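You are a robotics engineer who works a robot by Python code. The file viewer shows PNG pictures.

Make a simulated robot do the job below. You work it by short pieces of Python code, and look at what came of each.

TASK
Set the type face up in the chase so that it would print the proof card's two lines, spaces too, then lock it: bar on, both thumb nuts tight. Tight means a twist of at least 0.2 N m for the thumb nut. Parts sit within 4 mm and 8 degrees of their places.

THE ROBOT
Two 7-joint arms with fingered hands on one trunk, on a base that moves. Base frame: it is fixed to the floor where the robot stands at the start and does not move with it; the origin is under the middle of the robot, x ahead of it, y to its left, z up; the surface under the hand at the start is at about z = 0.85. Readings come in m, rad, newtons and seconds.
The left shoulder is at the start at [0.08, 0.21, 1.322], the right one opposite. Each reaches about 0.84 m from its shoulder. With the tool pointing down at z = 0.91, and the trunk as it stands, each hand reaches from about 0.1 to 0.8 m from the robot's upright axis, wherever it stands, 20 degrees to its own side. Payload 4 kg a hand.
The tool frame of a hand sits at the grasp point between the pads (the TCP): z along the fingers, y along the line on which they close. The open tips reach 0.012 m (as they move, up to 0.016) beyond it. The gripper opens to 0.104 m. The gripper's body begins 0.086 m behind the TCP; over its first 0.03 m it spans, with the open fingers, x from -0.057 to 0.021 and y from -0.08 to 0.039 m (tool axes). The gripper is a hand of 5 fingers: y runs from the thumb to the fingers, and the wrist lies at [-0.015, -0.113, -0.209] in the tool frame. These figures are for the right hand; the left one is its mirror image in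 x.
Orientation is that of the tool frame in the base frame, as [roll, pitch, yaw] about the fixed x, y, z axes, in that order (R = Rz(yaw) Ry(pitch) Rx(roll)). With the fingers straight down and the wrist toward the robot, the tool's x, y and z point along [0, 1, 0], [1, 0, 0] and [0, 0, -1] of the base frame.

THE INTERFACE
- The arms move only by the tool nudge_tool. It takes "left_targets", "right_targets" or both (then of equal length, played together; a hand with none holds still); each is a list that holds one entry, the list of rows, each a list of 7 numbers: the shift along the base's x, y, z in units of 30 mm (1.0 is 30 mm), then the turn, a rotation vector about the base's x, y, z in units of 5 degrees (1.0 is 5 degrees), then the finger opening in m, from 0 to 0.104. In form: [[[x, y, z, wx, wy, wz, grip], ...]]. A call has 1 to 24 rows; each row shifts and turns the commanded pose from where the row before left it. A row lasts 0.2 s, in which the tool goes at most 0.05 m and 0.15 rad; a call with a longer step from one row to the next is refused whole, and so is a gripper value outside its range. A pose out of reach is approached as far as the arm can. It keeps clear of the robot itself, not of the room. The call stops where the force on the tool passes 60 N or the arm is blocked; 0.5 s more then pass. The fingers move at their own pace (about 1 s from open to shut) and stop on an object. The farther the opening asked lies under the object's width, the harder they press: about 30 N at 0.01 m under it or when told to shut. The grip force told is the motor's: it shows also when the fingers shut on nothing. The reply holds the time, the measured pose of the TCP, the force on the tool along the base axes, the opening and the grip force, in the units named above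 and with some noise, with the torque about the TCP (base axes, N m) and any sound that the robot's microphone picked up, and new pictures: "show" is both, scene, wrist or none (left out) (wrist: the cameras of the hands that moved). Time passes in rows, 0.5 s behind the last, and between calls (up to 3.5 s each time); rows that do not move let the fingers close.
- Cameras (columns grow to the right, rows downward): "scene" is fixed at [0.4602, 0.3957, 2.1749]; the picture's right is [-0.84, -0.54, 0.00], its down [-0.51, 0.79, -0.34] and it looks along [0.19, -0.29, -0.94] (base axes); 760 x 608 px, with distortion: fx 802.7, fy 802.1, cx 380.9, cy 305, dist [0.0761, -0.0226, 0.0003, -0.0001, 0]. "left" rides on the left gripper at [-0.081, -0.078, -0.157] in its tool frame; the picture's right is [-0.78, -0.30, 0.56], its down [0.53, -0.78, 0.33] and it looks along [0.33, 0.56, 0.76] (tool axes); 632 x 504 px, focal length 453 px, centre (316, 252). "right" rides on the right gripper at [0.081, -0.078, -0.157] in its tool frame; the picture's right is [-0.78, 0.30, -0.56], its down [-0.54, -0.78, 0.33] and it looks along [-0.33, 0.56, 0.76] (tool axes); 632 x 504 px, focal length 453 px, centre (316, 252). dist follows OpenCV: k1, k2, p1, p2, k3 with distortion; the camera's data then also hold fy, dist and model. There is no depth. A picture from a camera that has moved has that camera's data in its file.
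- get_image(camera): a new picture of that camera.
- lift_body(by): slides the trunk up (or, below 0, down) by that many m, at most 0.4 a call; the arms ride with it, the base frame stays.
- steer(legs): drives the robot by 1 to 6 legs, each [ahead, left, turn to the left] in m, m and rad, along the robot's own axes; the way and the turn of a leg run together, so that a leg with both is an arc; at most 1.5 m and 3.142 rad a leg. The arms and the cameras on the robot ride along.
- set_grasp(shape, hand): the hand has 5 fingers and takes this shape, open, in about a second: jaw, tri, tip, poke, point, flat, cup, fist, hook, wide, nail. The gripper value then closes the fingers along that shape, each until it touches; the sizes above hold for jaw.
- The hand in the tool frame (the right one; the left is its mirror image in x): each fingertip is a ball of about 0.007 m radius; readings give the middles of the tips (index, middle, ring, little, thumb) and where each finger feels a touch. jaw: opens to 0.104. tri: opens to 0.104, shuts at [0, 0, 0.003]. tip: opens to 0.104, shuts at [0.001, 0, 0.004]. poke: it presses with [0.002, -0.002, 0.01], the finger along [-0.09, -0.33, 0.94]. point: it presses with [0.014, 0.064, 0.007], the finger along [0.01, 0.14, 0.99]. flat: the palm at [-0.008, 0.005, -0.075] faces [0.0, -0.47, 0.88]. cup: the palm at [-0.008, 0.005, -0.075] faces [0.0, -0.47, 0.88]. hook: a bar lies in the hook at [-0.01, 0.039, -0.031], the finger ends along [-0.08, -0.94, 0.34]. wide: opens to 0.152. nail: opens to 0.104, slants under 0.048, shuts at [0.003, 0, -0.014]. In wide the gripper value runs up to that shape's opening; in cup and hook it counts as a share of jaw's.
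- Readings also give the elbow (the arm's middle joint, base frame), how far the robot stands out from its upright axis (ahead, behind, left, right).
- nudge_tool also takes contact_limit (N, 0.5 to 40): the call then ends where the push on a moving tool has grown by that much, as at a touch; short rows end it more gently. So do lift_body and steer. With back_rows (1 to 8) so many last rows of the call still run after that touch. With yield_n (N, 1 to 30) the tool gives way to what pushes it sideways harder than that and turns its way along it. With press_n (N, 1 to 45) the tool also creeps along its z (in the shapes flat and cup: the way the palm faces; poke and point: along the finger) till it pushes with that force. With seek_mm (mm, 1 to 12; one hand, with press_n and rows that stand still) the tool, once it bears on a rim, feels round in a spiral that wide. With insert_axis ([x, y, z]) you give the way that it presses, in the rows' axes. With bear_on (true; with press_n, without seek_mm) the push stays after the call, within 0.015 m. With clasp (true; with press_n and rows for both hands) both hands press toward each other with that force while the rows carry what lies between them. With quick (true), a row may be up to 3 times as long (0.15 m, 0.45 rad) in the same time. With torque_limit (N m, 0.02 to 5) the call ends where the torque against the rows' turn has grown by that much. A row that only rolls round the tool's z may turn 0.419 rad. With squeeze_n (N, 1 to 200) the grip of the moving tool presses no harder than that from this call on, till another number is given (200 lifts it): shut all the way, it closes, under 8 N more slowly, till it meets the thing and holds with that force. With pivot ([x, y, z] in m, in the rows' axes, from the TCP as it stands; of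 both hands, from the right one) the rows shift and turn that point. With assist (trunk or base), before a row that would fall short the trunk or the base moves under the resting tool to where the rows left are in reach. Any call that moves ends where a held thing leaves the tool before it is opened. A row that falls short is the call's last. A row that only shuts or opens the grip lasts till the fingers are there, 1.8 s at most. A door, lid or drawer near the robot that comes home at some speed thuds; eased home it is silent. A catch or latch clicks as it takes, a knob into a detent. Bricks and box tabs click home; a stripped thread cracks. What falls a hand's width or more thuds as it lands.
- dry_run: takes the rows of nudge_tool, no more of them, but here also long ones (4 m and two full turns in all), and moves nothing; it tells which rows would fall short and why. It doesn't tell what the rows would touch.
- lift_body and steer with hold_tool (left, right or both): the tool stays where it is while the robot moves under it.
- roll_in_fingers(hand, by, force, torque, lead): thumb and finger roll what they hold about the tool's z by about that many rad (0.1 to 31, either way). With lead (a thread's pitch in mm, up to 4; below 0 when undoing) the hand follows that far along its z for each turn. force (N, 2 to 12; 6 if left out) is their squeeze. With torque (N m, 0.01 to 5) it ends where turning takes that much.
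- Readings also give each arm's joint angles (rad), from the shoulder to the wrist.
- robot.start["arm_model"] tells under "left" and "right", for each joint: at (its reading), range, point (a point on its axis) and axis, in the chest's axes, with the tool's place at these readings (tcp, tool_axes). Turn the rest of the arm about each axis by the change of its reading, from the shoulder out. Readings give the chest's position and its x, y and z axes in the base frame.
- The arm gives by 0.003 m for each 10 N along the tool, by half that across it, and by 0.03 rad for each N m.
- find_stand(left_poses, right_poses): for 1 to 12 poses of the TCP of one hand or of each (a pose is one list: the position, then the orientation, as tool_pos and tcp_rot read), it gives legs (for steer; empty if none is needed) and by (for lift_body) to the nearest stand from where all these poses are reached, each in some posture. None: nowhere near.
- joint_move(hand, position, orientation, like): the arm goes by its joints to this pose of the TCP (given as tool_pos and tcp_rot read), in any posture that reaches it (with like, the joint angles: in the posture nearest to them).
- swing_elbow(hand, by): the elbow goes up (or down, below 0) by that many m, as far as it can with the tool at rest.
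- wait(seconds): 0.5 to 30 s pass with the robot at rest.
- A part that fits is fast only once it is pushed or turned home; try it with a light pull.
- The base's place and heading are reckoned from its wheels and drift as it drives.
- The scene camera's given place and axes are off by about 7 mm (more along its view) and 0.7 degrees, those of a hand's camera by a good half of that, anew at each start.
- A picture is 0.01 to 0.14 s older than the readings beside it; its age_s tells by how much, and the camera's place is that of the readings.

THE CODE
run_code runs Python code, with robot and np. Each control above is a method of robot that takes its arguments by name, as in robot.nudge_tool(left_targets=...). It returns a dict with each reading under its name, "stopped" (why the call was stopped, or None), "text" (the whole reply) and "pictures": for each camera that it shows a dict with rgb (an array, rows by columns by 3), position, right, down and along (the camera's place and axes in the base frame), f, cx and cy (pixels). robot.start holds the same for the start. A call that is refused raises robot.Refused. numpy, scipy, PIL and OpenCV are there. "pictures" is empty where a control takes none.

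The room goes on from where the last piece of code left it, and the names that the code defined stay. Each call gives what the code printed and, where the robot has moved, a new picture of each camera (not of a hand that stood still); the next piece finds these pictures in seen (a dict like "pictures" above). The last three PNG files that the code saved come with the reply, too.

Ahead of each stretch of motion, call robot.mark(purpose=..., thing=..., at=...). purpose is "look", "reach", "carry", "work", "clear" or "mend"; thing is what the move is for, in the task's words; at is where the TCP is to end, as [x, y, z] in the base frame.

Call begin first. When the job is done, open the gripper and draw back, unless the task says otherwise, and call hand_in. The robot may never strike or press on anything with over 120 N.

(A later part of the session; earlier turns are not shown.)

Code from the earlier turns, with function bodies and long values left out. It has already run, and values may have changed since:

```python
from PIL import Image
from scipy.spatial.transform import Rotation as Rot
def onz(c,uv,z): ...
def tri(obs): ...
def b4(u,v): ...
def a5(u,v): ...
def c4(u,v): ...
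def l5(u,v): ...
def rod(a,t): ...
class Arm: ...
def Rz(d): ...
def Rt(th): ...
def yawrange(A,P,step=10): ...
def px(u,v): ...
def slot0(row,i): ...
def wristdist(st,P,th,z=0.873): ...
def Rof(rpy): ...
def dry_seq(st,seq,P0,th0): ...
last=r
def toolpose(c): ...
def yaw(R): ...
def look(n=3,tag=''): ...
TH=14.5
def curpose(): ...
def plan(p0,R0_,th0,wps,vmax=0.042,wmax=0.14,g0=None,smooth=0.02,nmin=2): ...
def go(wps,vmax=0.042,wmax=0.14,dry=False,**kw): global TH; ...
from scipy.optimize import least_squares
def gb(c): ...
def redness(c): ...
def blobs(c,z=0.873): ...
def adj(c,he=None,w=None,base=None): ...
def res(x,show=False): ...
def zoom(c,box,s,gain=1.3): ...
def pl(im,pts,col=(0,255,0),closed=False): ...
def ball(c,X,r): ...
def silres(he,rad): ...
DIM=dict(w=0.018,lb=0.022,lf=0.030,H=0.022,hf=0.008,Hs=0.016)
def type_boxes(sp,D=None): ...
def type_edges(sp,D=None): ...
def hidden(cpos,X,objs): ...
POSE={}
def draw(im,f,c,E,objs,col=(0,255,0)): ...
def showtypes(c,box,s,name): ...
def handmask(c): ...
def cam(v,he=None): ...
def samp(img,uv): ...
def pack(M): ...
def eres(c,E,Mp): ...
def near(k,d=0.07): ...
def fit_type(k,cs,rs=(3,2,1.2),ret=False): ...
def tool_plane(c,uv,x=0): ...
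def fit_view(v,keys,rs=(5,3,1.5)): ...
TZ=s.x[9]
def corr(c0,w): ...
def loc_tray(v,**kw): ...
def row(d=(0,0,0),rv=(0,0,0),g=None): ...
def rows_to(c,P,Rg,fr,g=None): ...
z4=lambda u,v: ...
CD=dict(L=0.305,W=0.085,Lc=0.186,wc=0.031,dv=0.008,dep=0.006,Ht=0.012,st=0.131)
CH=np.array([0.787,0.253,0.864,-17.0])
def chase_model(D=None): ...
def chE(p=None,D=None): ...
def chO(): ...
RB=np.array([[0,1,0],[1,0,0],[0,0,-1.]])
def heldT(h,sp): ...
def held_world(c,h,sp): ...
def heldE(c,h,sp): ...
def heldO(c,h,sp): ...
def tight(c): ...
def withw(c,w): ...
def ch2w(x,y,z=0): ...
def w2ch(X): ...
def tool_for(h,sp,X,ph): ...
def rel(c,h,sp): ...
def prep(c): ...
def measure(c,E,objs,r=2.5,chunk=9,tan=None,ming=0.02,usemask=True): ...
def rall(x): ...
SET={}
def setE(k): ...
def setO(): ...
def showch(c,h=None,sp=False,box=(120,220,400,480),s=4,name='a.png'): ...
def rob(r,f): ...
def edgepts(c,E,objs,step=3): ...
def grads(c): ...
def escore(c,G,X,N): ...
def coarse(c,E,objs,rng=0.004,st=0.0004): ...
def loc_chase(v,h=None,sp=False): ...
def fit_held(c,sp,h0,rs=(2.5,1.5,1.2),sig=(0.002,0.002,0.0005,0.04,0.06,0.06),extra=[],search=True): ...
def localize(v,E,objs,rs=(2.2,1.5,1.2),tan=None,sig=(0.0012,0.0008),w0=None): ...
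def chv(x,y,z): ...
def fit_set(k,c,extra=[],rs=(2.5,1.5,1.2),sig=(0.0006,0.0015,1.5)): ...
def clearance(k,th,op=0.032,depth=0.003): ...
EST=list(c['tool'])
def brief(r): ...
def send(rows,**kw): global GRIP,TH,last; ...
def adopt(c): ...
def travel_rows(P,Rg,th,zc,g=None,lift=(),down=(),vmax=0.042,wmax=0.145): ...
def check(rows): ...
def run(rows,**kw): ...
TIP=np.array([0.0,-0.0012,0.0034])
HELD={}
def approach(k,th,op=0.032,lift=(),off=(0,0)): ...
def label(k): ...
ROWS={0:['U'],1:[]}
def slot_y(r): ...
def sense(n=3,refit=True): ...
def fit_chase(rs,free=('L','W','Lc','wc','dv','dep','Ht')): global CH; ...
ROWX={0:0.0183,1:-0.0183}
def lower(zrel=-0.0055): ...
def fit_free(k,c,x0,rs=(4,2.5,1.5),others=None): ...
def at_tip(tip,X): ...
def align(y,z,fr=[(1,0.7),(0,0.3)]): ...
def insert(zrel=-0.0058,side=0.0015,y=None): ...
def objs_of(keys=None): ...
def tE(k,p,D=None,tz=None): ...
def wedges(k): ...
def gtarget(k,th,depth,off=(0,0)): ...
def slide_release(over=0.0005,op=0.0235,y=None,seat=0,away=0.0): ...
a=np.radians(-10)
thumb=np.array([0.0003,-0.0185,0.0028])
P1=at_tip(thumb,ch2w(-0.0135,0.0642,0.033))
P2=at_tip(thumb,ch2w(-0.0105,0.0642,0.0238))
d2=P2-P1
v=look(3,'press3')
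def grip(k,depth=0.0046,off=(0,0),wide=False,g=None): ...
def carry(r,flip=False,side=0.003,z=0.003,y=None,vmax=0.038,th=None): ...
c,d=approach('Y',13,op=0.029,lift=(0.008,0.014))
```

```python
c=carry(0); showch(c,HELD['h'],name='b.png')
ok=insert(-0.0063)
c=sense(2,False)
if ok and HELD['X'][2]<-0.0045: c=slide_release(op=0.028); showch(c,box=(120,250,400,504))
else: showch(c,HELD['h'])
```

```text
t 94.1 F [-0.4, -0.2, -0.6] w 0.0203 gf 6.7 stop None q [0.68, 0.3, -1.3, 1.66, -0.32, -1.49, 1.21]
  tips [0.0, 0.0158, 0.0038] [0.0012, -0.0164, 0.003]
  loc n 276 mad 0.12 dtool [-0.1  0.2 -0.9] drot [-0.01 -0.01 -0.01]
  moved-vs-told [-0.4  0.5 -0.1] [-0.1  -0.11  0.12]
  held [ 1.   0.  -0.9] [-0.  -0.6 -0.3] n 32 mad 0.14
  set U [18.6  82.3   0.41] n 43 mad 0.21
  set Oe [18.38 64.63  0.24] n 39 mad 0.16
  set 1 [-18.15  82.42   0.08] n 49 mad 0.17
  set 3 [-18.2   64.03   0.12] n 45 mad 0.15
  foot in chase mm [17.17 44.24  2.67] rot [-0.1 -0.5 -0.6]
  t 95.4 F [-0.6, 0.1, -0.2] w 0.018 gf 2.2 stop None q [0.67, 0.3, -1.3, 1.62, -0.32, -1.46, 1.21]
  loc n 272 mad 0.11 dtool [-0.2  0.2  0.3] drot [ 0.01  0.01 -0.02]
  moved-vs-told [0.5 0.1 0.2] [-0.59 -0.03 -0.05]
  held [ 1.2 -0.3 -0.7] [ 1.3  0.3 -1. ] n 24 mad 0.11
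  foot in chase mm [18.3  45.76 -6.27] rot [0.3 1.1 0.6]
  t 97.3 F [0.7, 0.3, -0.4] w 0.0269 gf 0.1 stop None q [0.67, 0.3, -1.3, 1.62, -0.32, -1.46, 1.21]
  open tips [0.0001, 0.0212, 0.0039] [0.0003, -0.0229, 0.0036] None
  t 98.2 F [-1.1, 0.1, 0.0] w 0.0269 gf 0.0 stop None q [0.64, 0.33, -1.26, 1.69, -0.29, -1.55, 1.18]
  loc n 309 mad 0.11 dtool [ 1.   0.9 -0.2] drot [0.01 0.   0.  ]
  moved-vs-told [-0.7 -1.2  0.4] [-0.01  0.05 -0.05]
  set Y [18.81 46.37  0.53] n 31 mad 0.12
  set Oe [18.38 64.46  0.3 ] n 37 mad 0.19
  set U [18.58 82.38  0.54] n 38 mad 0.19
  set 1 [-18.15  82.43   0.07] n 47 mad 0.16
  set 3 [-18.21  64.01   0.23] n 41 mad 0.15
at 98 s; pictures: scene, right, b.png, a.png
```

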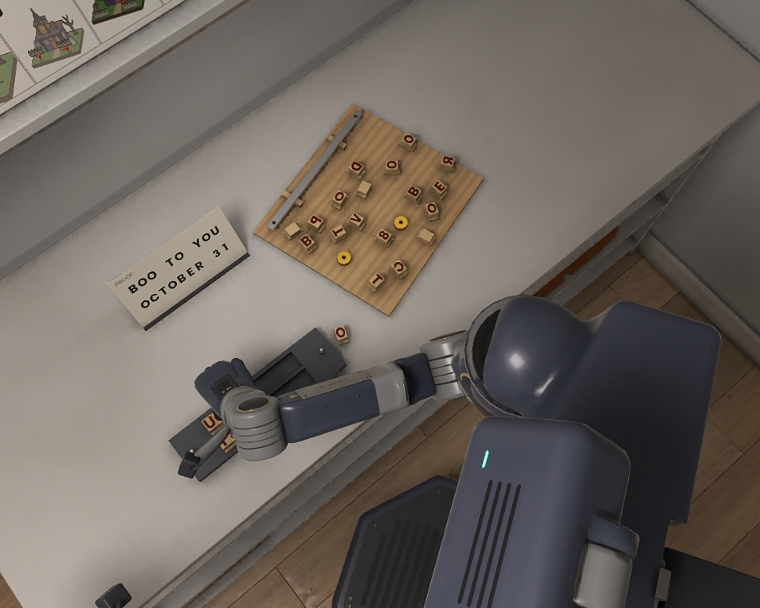

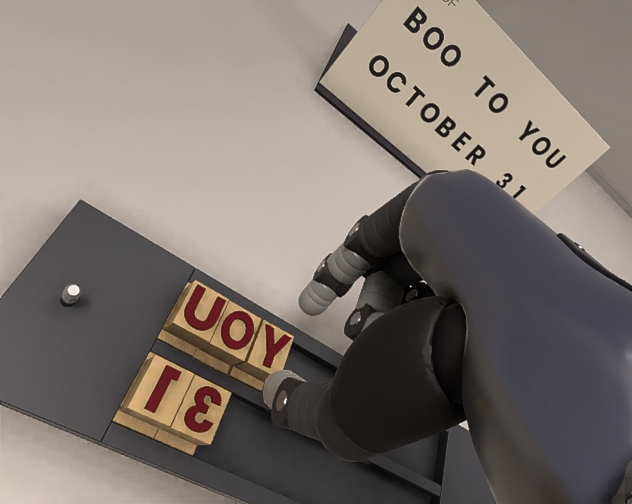

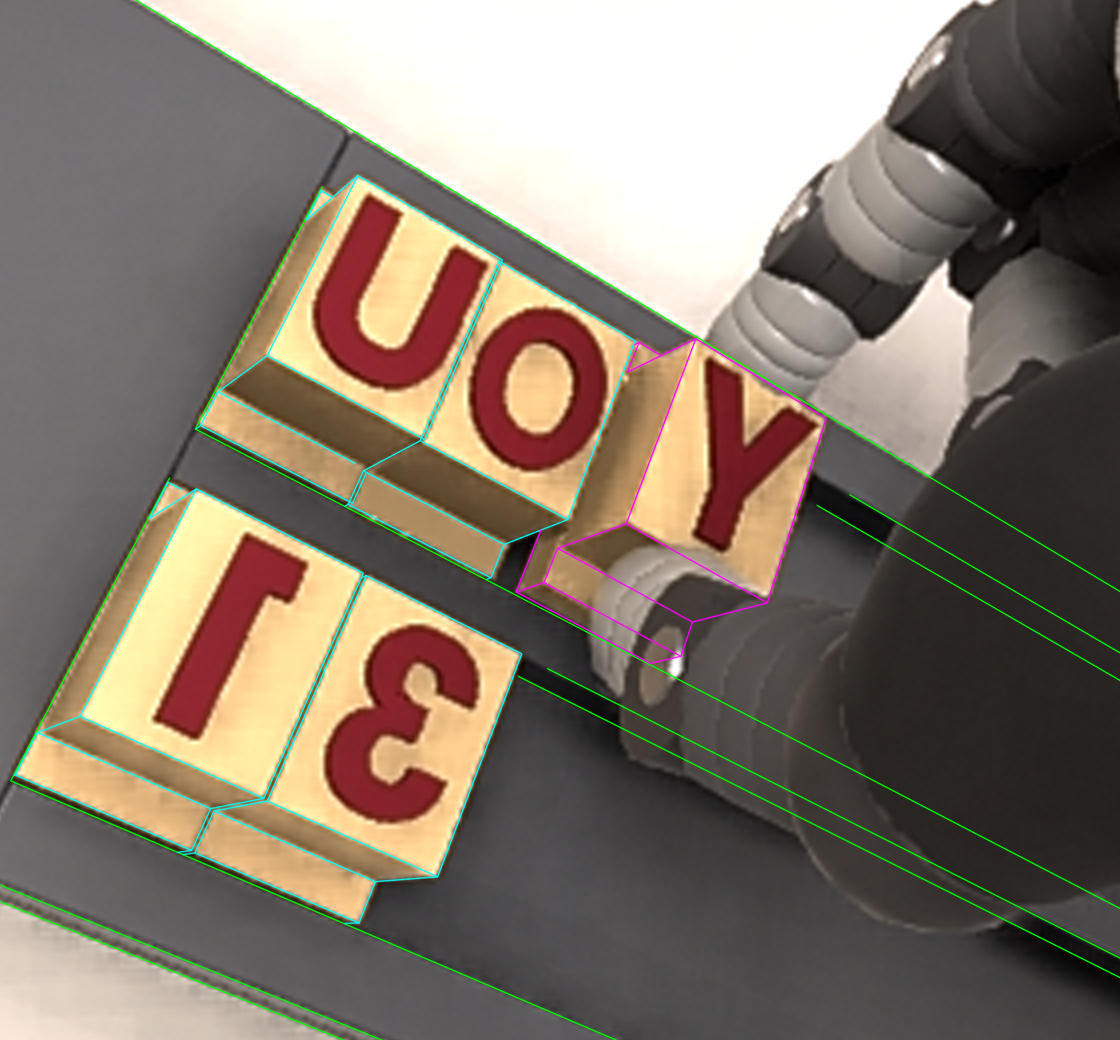

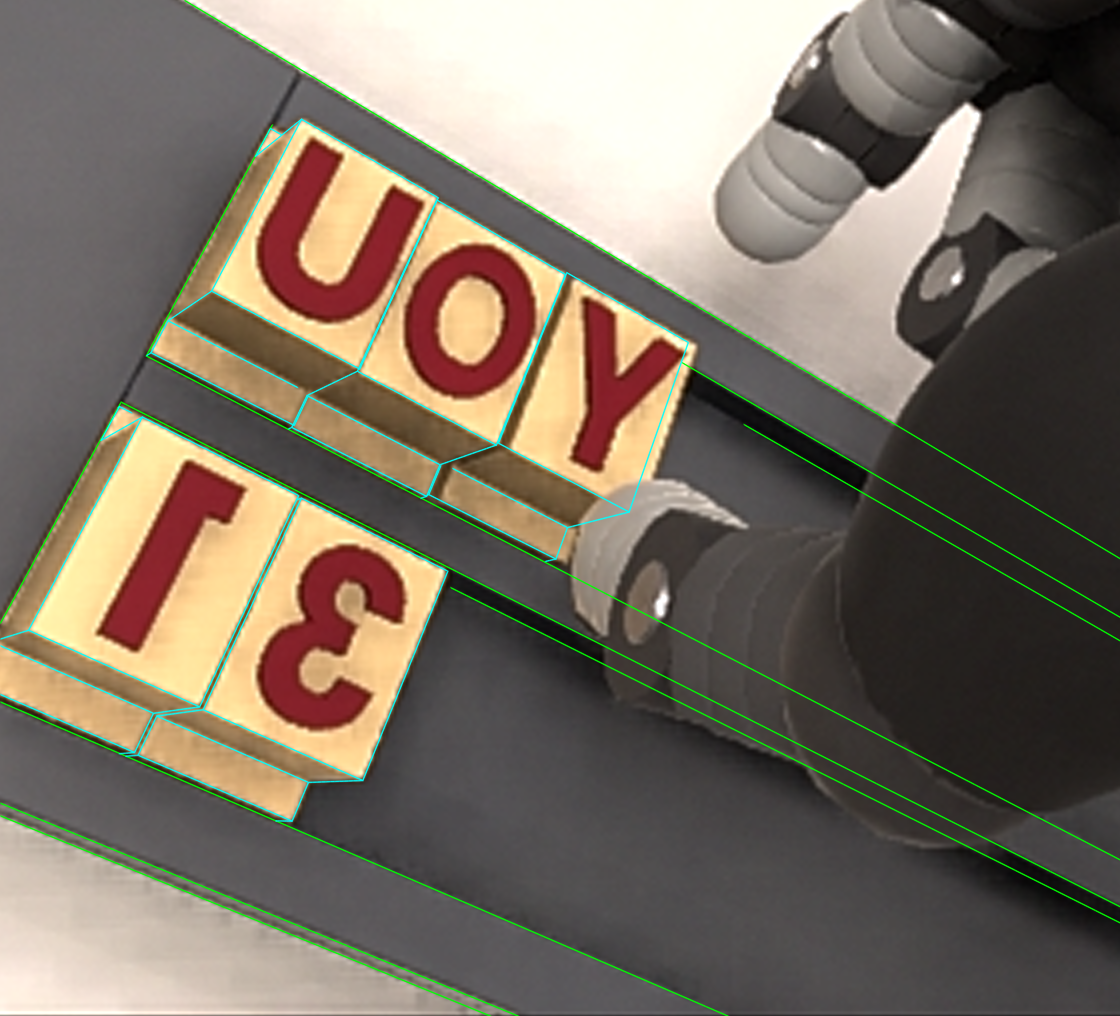

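```python
RBW=np.array([[1,0,0],[0,-1,0],[0,0,-1.]])
def heldT(h,sp):
    H=DIM['Hs'] if sp else DIM['H']; R=Rot.from_rotvec(h[3:]).as_matrix()@(RBW if HELD.get('wide') else RB)
    return R,h[:3]-R@np.array([0,0,H])
def fit_set(k,c,extra=[],rs=(1.5,1.2),sig=(0.0005,0.003,1.0),rng=0.003):
    p0=SET[k].copy(); c=tight(c); G=grads(c); best=[]
    for dy in np.arange(-rng,rng+1e-6,0.0003):
        SET[k]=p0+[0,dy,0]
        try: X,N=edgepts(c,setE(k),chO()+setO()+extra,1.5); sc=escore(c,G,X,N)[0] if len(X)>25 else 0
        except Exception: sc=0
        best.append((sc*(1-0.02*(dy/0.003)**2),dy))
    if max(best)[0]==0: SET[k]=p0; print('  set',k,'not seen'); return
    SET[k]=p0+[0,max(best)[1],0]; p1=np.array([np.sign(p0[0])*0.0183,SET[k][1],0])
    def E(p): return type_edges(k.startswith('sp'))@Rz(CH[3]+p[2]).T+ch2w(p[0],p[1],-CD['dep'])
    for r in rs:
        M=measure(c,setE(k),chO()+setO()+extra,r,chunk=7,tan=0.22,ming=0.03)
        if len(M)<8: SET[k]=p0; print('  set',k,'not seen'); return
        M=pack(M); s=least_squares(lambda p:np.r_[rob(eres(c,E(p),M)/0.35,r/1.4),(p-p1)/np.array(sig)],SET[k],x_scale=[1e-3,1e-3,2]); SET[k]=s.x
    print('  set',k,(SET[k]*[1000,1000,1]).round(2),'n',len(M[0]),'mad',round(np.median(np.abs(s.fun[:-3]))*0.35,2),'score',round(max(best)[0],2))
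for j in('Y','Oe','U','3'): fit_set(j,c)
def approach(k,th,op=0.032,lift=(),off=(0,0),wide=False,purpose='reach'):
    ph=POSE[k][2]+(90 if wide else 0); th=th+((ph-th+90)%180-90); P,R=gtarget(k,th,0.0046,off)
    robot.mark(purpose=purpose,thing='type '+label(k),at=P.round(4).tolist())
    P[2]=TZ+DIM['H']+0.0185
    run(travel_rows(P,R,th,0.922,op,lift=lift,down=(0.008,)))
    v=look(2,'hover'+k); c=loc_tray(v); adopt(c)
    old=POSE[k].copy(); q=fit_type(k,[c],rs=(2,1.2)); d=(POSE[k]-old)*[1000,1000,1]; print('  refit',k,q,d.round(2))
    POSE[k]=(POSE[k]+old)/2 if np.abs(d[:2]).max()<0.8 and abs(d[2])<2.5 else POSE[k]
    return c,d
TIP=np.array([0.0003,-0.0005,0.0034])
c,d=approach('sp2',7,op=0.027,wide=True)
showtypes(c,(160,200,440,480),3,'b.png')
grip('sp2',wide=True,g=0.0123)
im,f=zoom(HELD['v0'],(235,285,345,405),8,1.5); c=cam(HELD['v0']); draw(im,f,c,heldE(c,HELD['h'],True),heldO(c,HELD['h'],True)); Image.fromarray(im).save('a.png')
```

```text
set Y [18.84 45.    0.79] n 29 mad 0.11 score 0.38
  set Oe [18.38 64.27  0.24] n 38 mad 0.21 score 0.34
  set U [18.58 82.23  0.29] n 40 mad 0.19 score 0.35
  set 3 [-18.21  64.01   0.22] n 41 mad 0.14 score 0.37
  t 102.1 F [-0.1, -0.3, -1.1] w 0.0269 gf 0.1 stop None q [1.55, 0.65, -0.8, 1.14, 0.9, -1.14, -0.79]
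  loc n 351 mad 0.23 dtool [0.9 0.3 0.9] drot [-0.02  0.01 -0.01]
  moved-vs-told [-0.3  0.2  0.5] [ 0.38  0.07 -0.2 ]
  refit sp2 (33, np.float64(0.20655838827920114)) [ 0.13 -0.27  0.09]
  t 104.2 F [0.6, 0.5, 0.3] w 0.0165 gf 8.0 stop None q [1.53, 0.62, -0.8, 1.08, 0.91, -1.08, -0.86]
  > right_mean force: [0.14, -0.08, -0.05]
  tips [0.0007 0.0141 0.0042] [ 0.     -0.0148  0.0018] [[0.0003, 0.0105, 0.004], None, None, None, [-0.0001, -0.0083, 0.0028]]
  held [-0.3  0.6 -1.8] [ 0.8 -0.1 -0.3] n 41 mad 0.14
at 104 s; pictures: scene, right, b.png, a.png
```

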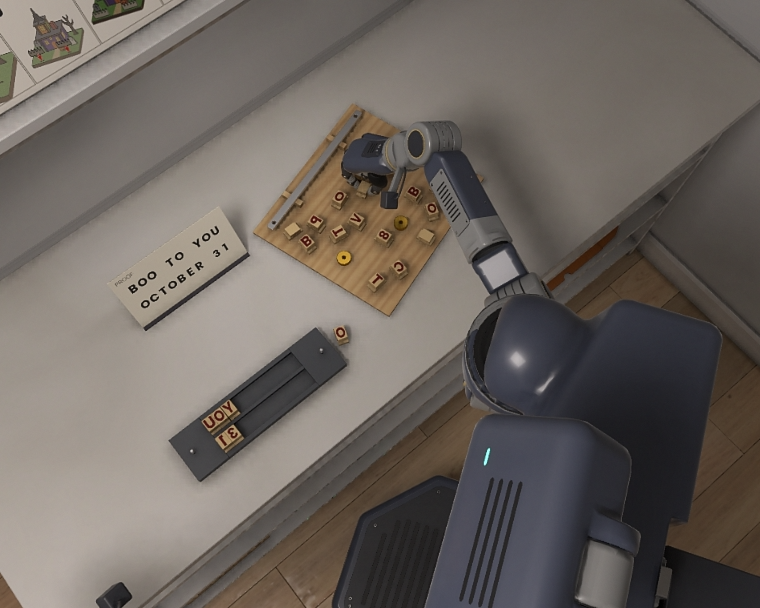

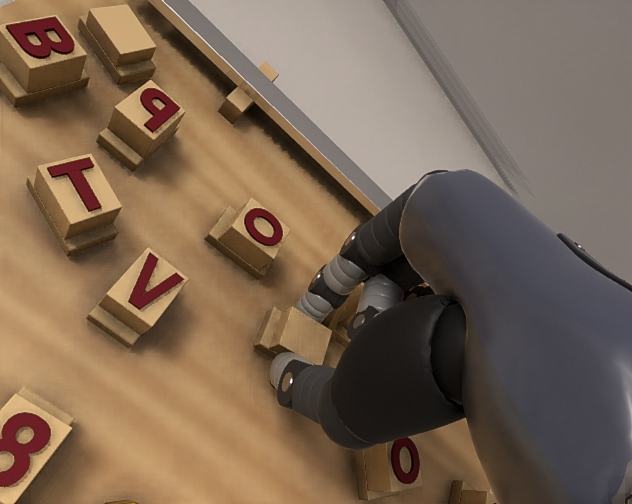

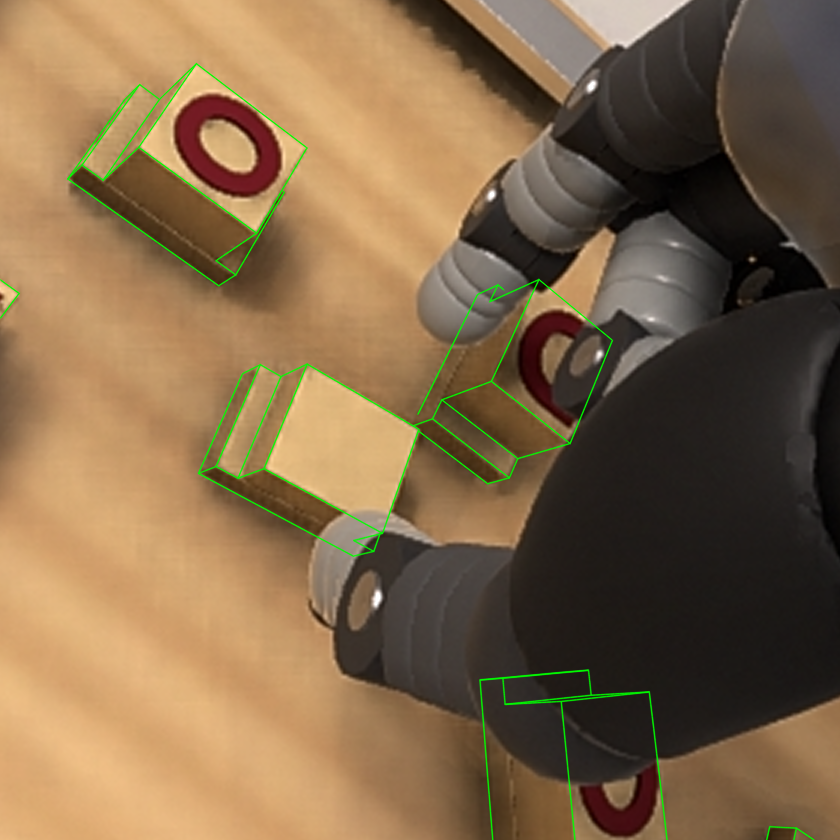

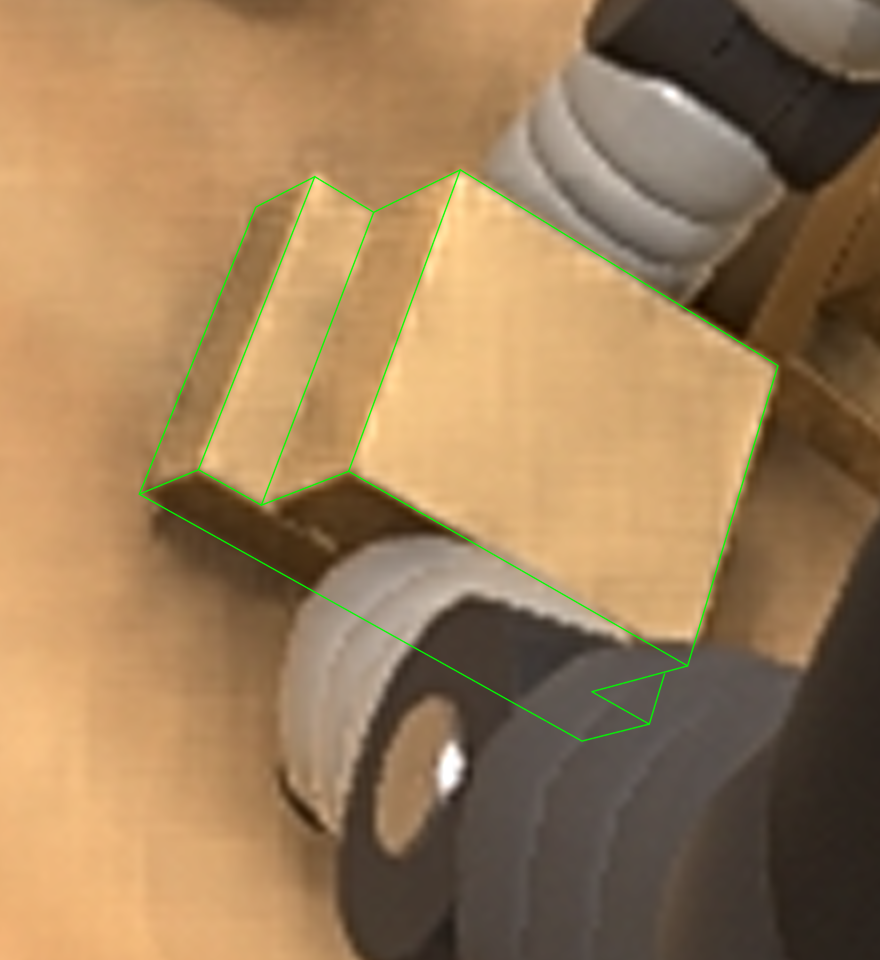

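```python
def align(y,z,fr=[(1,0.7),(0,0.3)]):
    bias=(Rz(-CH[3])@EST[1]@np.array([-0.00015,0.00025,0]))[0]
    P,R=tool_for(HELD['h'],HELD['sp'],ch2w(ROWX[HELD['r']]+bias,y,z),HELD['ph'])
    return rows_to({'tool':EST},P,R,fr)
def release(op=0.028,y=None):
    k,r=HELD['k'],HELD['r']
    Rb,tb=heldT(HELD['h'],HELD['sp']); X=w2ch(EST[0]+EST[1]@tb)
    robot.mark(purpose='clear',thing='type '+label(k),at=(EST[0]+[0,0,0.028]).round(4).tolist())
    send([row(g=op),row(chv(0,0,9)),row(chv(0,0,19))])
    SET[k]=np.array([ROWX[r],X[1],0.0]); ROWS[r].append(k); HELD['k']=None; HELD['wide']=False
    v=look(2,'after'+k); c=loc_chase(v); adopt(c)
    for j in ROWS[r][-2:][::-1]: fit_set(j,c)
    return c
y=slot_y(1)-0.030
c=carry(1,True,side=0,y=y); showch(c,HELD['h'],True,name='b.png')
ok=insert(-0.0063,side=0,y=y)
c=sense(2,False)
if ok and HELD['X'][2]<-0.0045: c=release(0.0235); showch(c,box=(120,200,400,504))
else: showch(c,HELD['h'],True)
```

```text
t 108.9 F [-0.1, 0.6, -1.0] w 0.0164 gf 7.8 stop None q [1.28, 0.23, -1.31, 1.66, 0.76, -1.33, -0.97]
  tips [0.0007, 0.0141, 0.0042] [0.0, -0.0148, 0.0018]
  loc n 267 mad 0.3 dtool [0.9 1.3 0.6] drot [ 0.01 -0.02  0.03]
  moved-vs-told [-0.6  0.  -0.2] [-0.09  0.01  0.14]
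  held [-0.2  0.6 -2. ] [ 1.9 -0.9  0.8] n 41 mad 0.13
  set Oe not seen
  set Y [19.01 44.93 -0.35] n 17 mad 0.25 score 0.28
  set 1 [-18.15  82.2    0.31] n 22 mad 0.2 score 0.32
  set 3 [-18.19  64.37   0.72] n 30 mad 0.2 score 0.27
  foot in chase mm [-18.71  15.52   3.01] rot [-1.2 -0.8 -0.9]
  t 110.2 F [0.0, 0.4, 0.2] w 0.0161 gf 8.3 stop None q [1.28, 0.23, -1.3, 1.62, 0.8, -1.31, -1.03]
  loc n 267 mad 0.22 dtool [-0.1  1.3 -0.8] drot [ 0.02 -0.01  0.03]
  moved-vs-told [ 0.2  0.6 -0.2] [ 0.17 -0.02 -0.15]
  held [-0.6  0.7 -2.1] [ 1.6 -1.7  0.3] n 33 mad 0.14
  foot in chase mm [-17.58  16.85  -6.37] rot [ 0.6 -0.7  0.4]
  t 111.9 F [0.1, 0.3, -0.1] w 0.016 gf 0.6 stop None q [1.24, 0.27, -1.28, 1.69, 0.82, -1.37, -0.95]
  loc n 293 mad 0.2 dtool [ 0.7  1.7 -0.2] drot [-0.02 -0.    0.04]
  moved-vs-told [ 0.   1.7 -0.3] [-0.18 -0.04  0.05]
  set sp2 [-18.17  16.8    0.18] n 38 mad 0.15 score 0.35
  set 3 [-18.19  65.38   0.36] n 33 mad 0.15 score 0.29
at 112 s; pictures: scene, right, b.png, a.png
```

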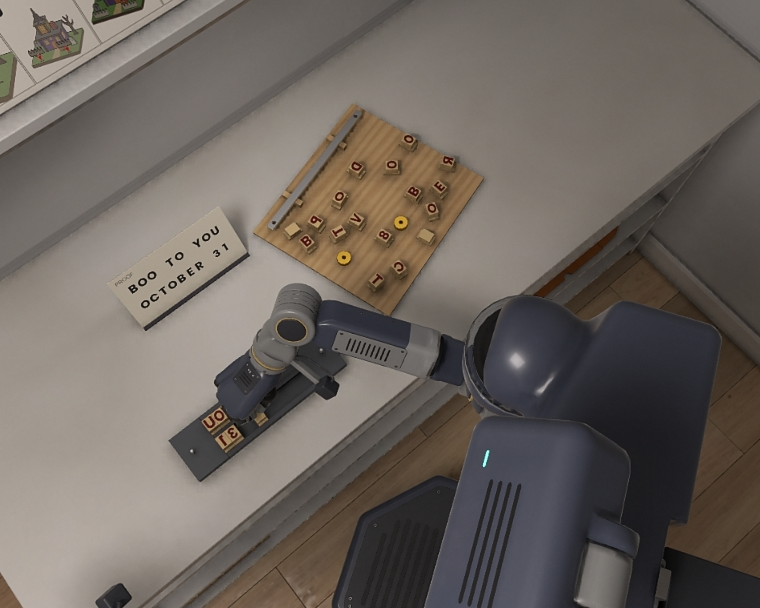

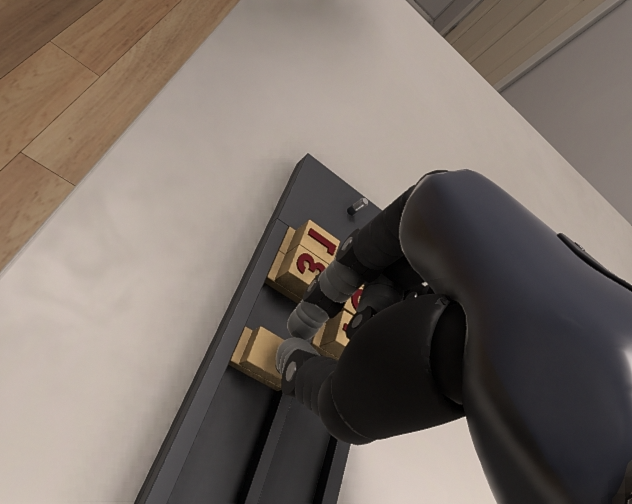

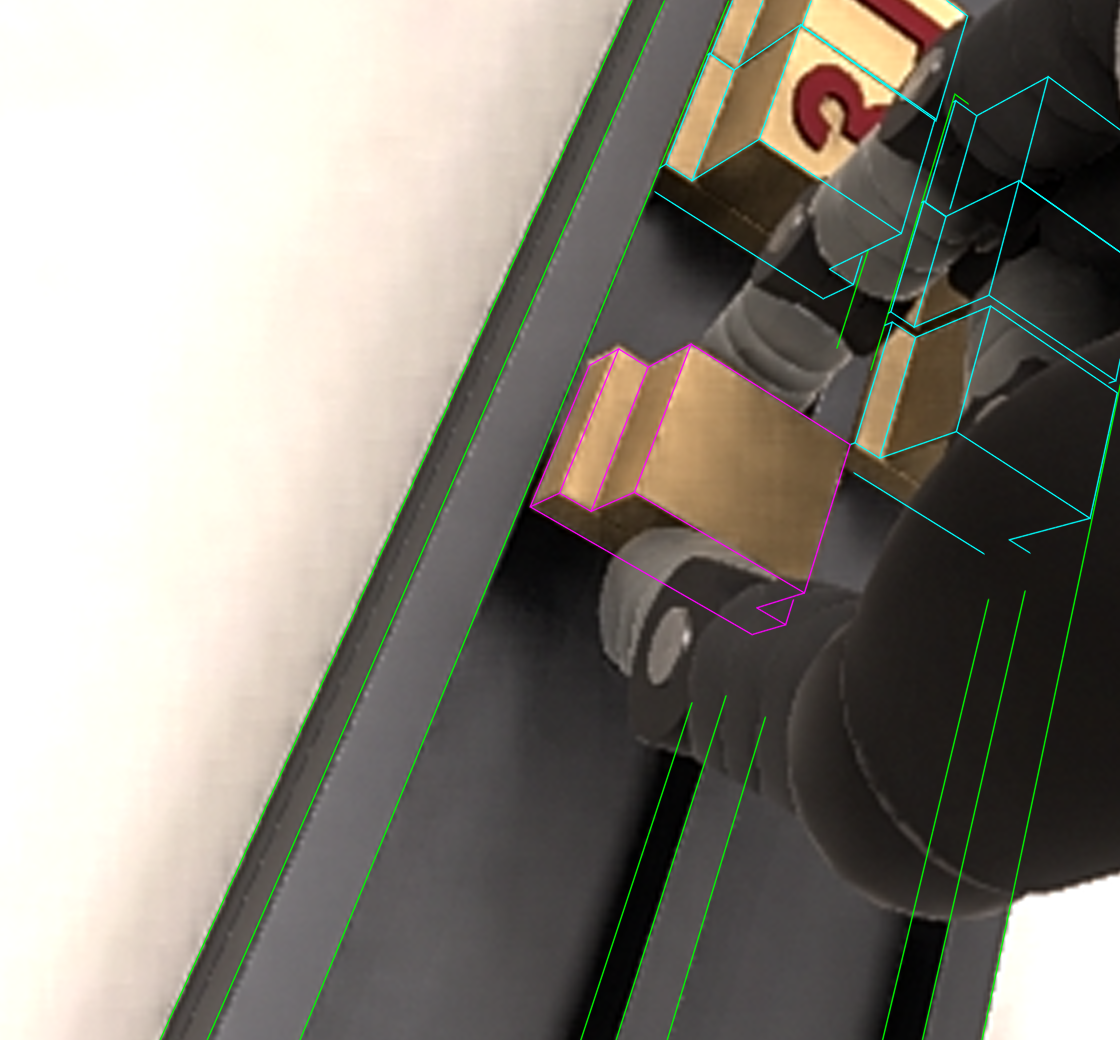

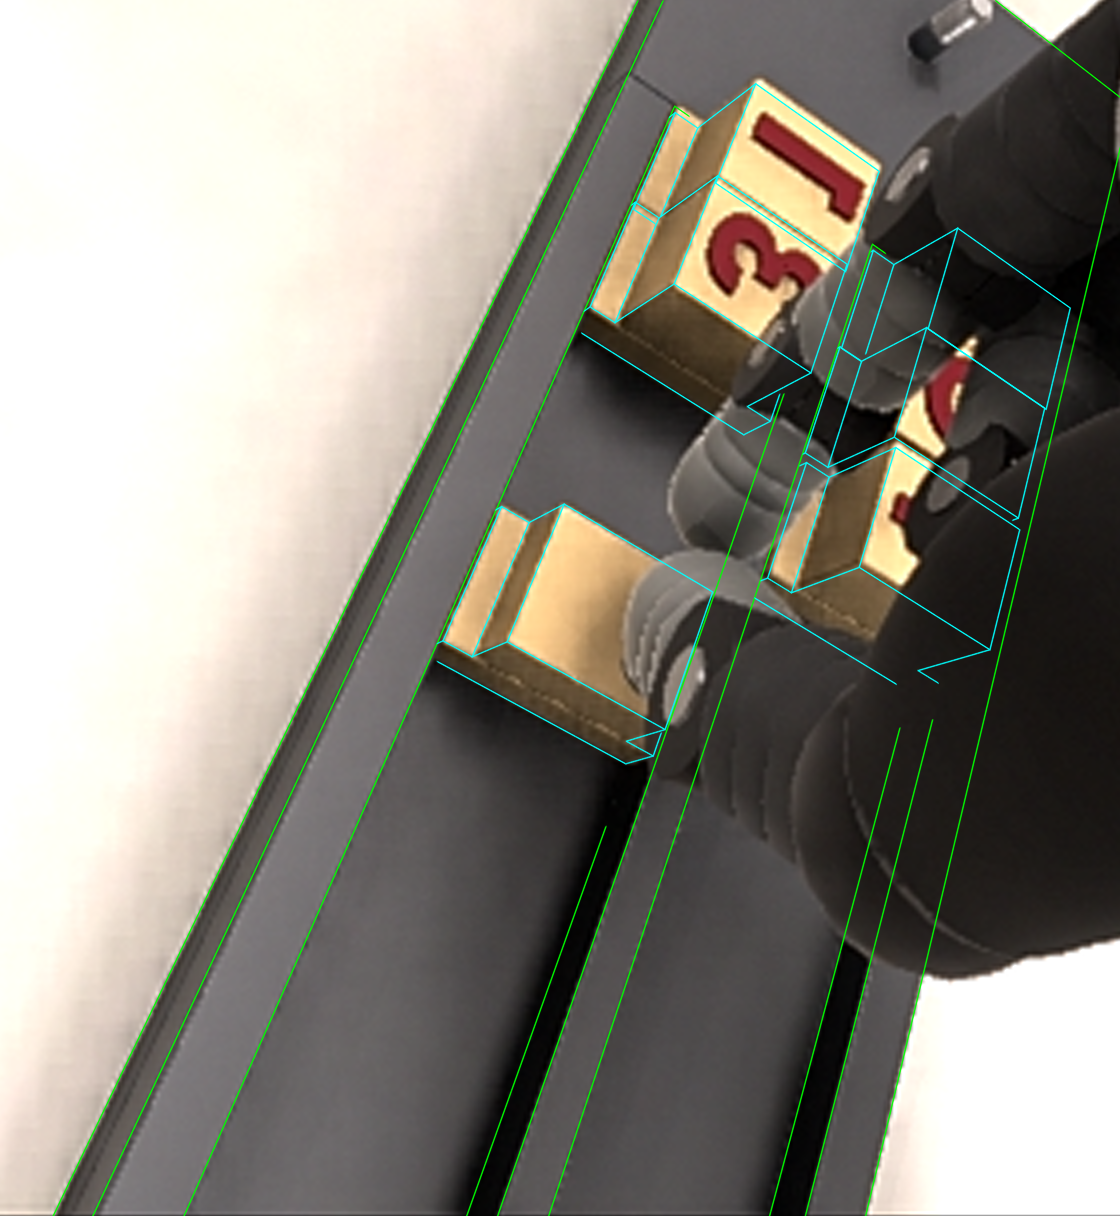

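```python
SET['3']=np.array([-0.0183,0.0641,0]); SET['1']=np.array([-0.0183,0.0823,0]); SET['sp2'][1]=0.0160; SET['Y']=np.array([0.0184,0.045,0]); SET['U']=np.array([0.0183,0.0823,0]); SET['Oe']=np.array([0.0183,0.0643,0])
def after(k,r,y,n=1):
    SET[k]=np.array([ROWX[r],y,0.0]); ROWS[r].append(k); HELD['k']=None; HELD['wide']=False
    v=look(2,'after'+k); keep=SET.pop(k); c0=cam(v)
    c=localize(v,np.concatenate([chE()]+[setE(j) for j in SET]),chO()+setO()+[(Rz(CH[3]),ch2w(keep[0],keep[1],-CD['dep']),type_boxes(k.startswith('sp')))]); SET[k]=keep; adopt(c)
    for j in ROWS[r][-n:][::-1]: fit_set(j,c)
    return c
def release(op=0.028,n=1):
    k,r=HELD['k'],HELD['r']
    Rb,tb=heldT(HELD['h'],HELD['sp']); X=w2ch(EST[0]+EST[1]@tb)
    robot.mark(purpose='clear',thing='type '+label(k),at=(EST[0]+[0,0,0.028]).round(4).tolist())
    send([row(g=op),row(chv(0,0,9),g=op),row(chv(0,0,19),g=op)])
    return after(k,r,X[1],n)
def foot():
    Rb,tb=heldT(HELD['h'],HELD['sp']); return w2ch(EST[0]+EST[1]@tb)
def push_to(y,limit=4):
    dy=(y-foot()[1])*1000
    fr=[0.7,0.3] if abs(dy)<6 else None
    if fr is None:
        n=int(np.ceil((abs(dy)-2)/5)); st=[(dy-2)/n]*n+[1.3,0.7]
    else: st=[dy*f for f in fr]
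    return send([row(chv(0,s,0)) for s in st],contact_limit=limit)
def pack_row(r):
    y=0.0823
    for j in ROWS[r]: SET[j][1]=y; y-=0.01805
    return y
c,d=approach('R',16,op=0.032)
grip('R',g=0.0162,off=(-0.0005,0))
c=carry(1,side=0.0035); fit_set('sp2',c,heldO(c,HELD['h'],False)); showch(c,HELD['h'],name='b.png')
ok=insert(-0.0058,side=0.002)
c=sense(2,False); showch(c,HELD['h'])
```

```text
t 116.4 F [0.4, 0.1, 0.8] w 0.033 gf 0.0 stop None q [1.57, 0.85, -0.39, 0.69, 0.94, -1.39, -1.44]
  loc n 277 mad 0.17 dtool [ 0.7 -0.8  0.3] drot [0.01 0.01 0.  ]
  moved-vs-told [ 1.3 -4.6  0.4] [ 0.12 -0.1   0.14]
  refit R (38, np.float64(0.24069435087093013)) [-0.08 -0.04  0.11]
  t 118.6 F [-0.3, 0.8, -0.9] w 0.0213 gf 7.8 stop None q [1.57, 0.82, -0.39, 0.66, 0.94, -1.35, -1.48]
  > right_mean force: [0.08, -0.22, -0.05]
  tips [-0.0002  0.0162  0.0044] [ 0.0013 -0.0164  0.0015] [[-0.0003, 0.0107, 0.0027], None, None, None, [-0.0003, -0.0107, 0.0024]]
  held [-0.8  0.  -1.7] [ 0.1 -0.4 -0.1] n 38 mad 0.1
  t 124.1 F [-0.4, 0.1, 0.5] w 0.0212 gf 8.0 stop None q [1.34, -0.64, -1.17, 1.84, -0.82, -0.95, 0.4]
  tips [-0.0002, 0.0162, 0.0044] [0.0013, -0.0164, 0.0015]
  loc n 388 mad 0.3 dtool [-1.   0.4 -0.6] drot [-0.01 -0.04  0.04]
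  moved-vs-told [-0.1  1.9 -0.6] [-0.24  0.18 -0.1 ]
  held [-0.6 -0.1 -1.9] [ 0.3 -0.9 -0.1] n 31 mad 0.09
  set Oe [18.48 64.35  0.18] n 38 mad 0.17 score 0.35
  set Y [18.95 45.16  0.92] n 34 mad 0.12 score 0.33
  set 3 [-18.11  64.15   0.03] n 46 mad 0.11 score 0.37
  set sp2 [-18.16  15.87   0.28] n 47 mad 0.22 score 0.37
  foot in chase mm [-19.22  -3.76   2.58] rot [-0.8  0.3 -0.1]
  set sp2 [-18.16  15.87   0.28] n 47 mad 0.22 score 0.37
  t 125.4 F [0.7, -0.7, 0.7] w 0.0202 gf 8.2 stop None q [1.32, -0.63, -1.14, 1.82, -0.79, -0.92, 0.41]
  loc n 410 mad 0.16 dtool [ 0.3  0.7 -0.5] drot [ 0.   -0.02  0.03]
  moved-vs-told [-0.3 -0.7  0.5] [ 0.15  0.07 -0.18]
  held [-0.7 -0.1 -1.9] [-0.6  0.4 -0.9] n 27 mad 0.08
  foot in chase mm [-17.79  -4.41  -5.24] rot [ 1.4 -0.9  0.6]
at 125 s; pictures: scene, right, b.png, a.png
```

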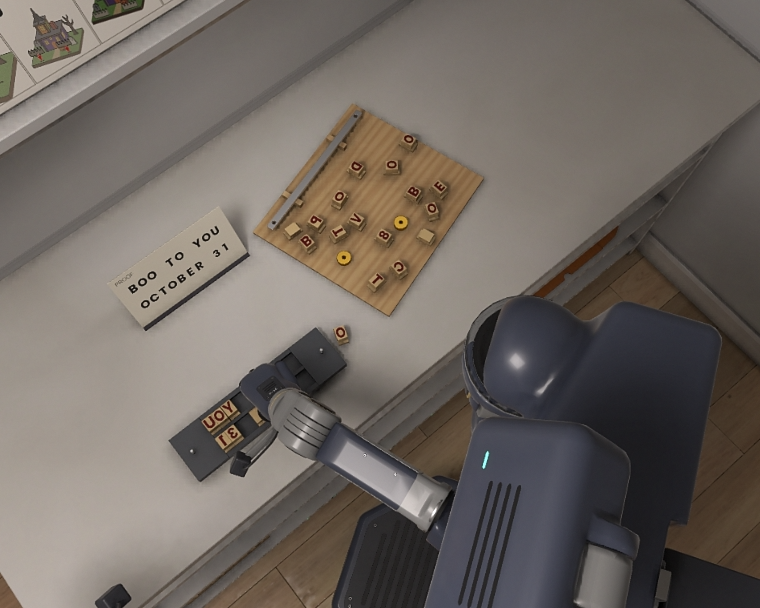

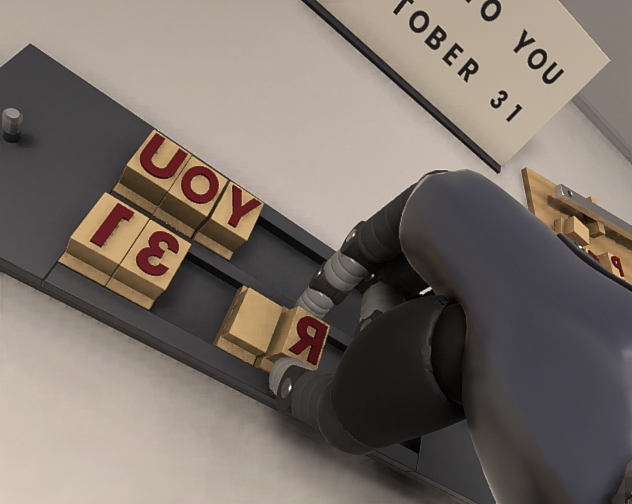

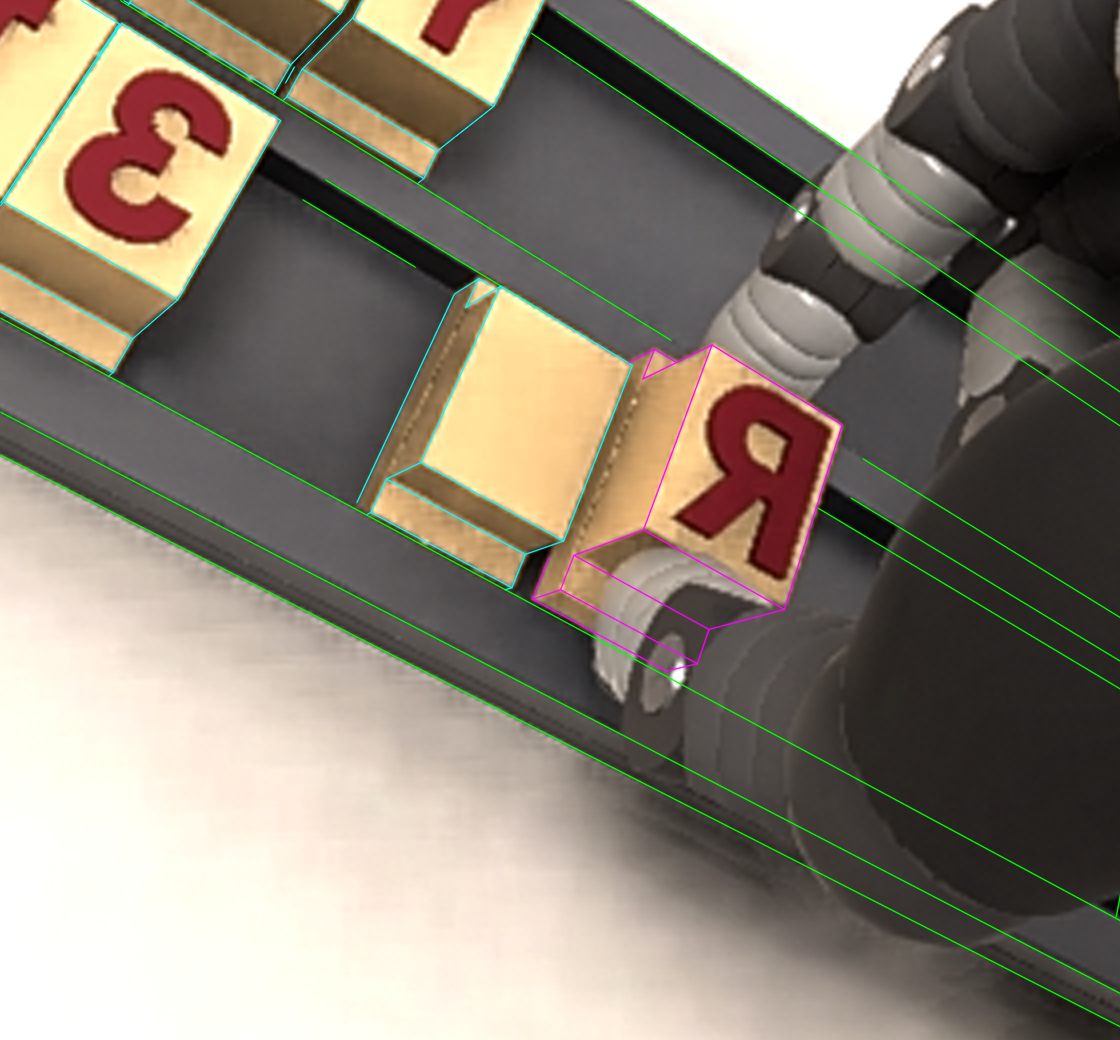

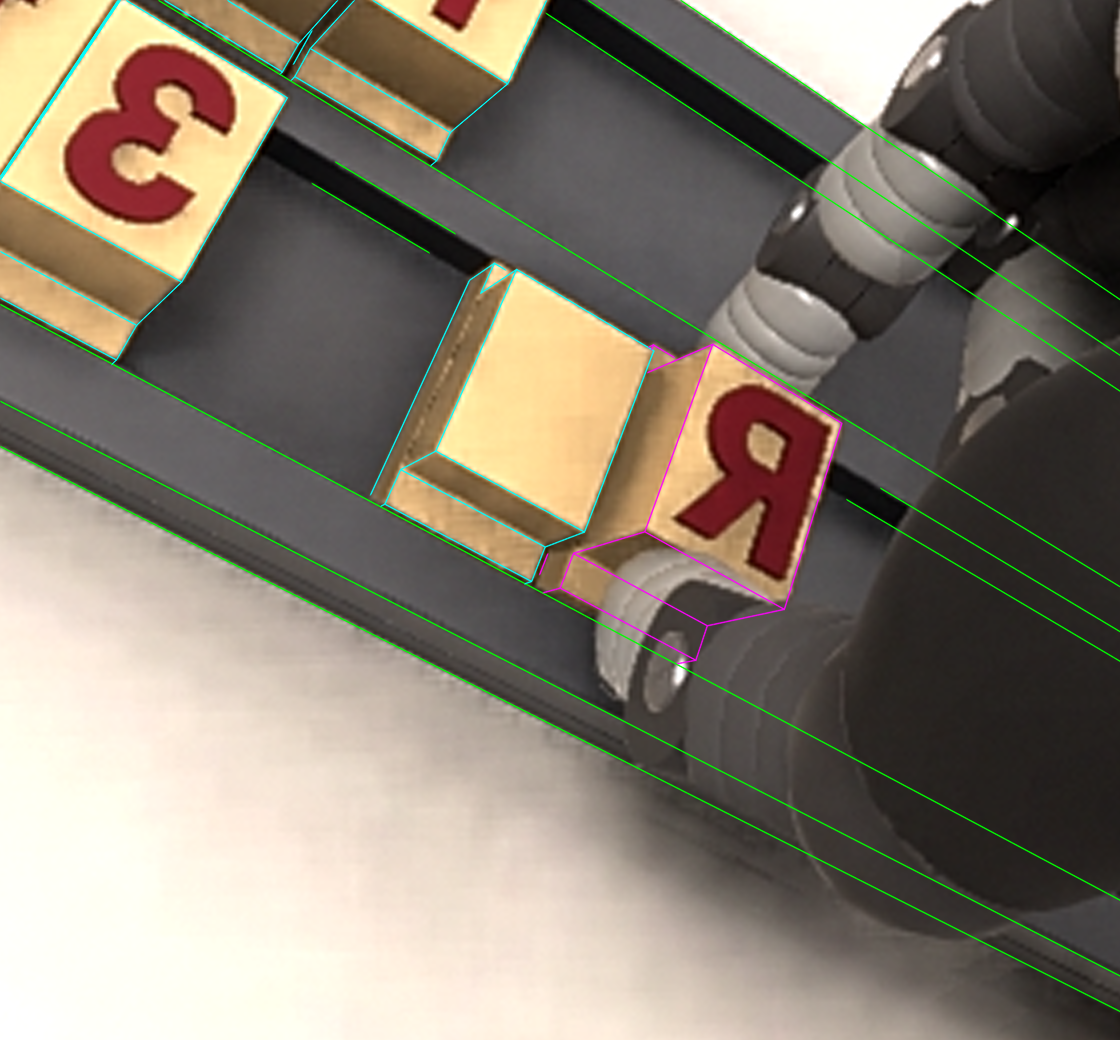

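```python
print(last['right_elbow'])
y=pack_row(1); print(y)
r=push_to(y+0.0004)
c=sense(2,False); showch(c,HELD['h'],box=(100,220,380,480))
```

```text
[0.3456, 0.2745, 1.0847]
0.028150000000000005
  t 127.6 F [2.1, -1.3, -1.0] w 0.019 gf 7.7 stop None q [1.4, -0.67, -1.26, 1.74, -0.91, -0.91, 0.48]
  loc n 323 mad 0.35 dtool [0.8 0.5 0.1] drot [-0.   -0.03  0.02]
  moved-vs-told [-0.5  0.3  0.2] [-0.08  0.05 -0.  ]
  held [-0.2 -0.3 -1.8] [-1.8 -3.4 -0.7] n 25 mad 0.08
  foot in chase mm [-18.17  27.67  -5.1 ] rot [-2.5 -2.   0.4]
at 128 s; pictures: scene, right, a.png
```

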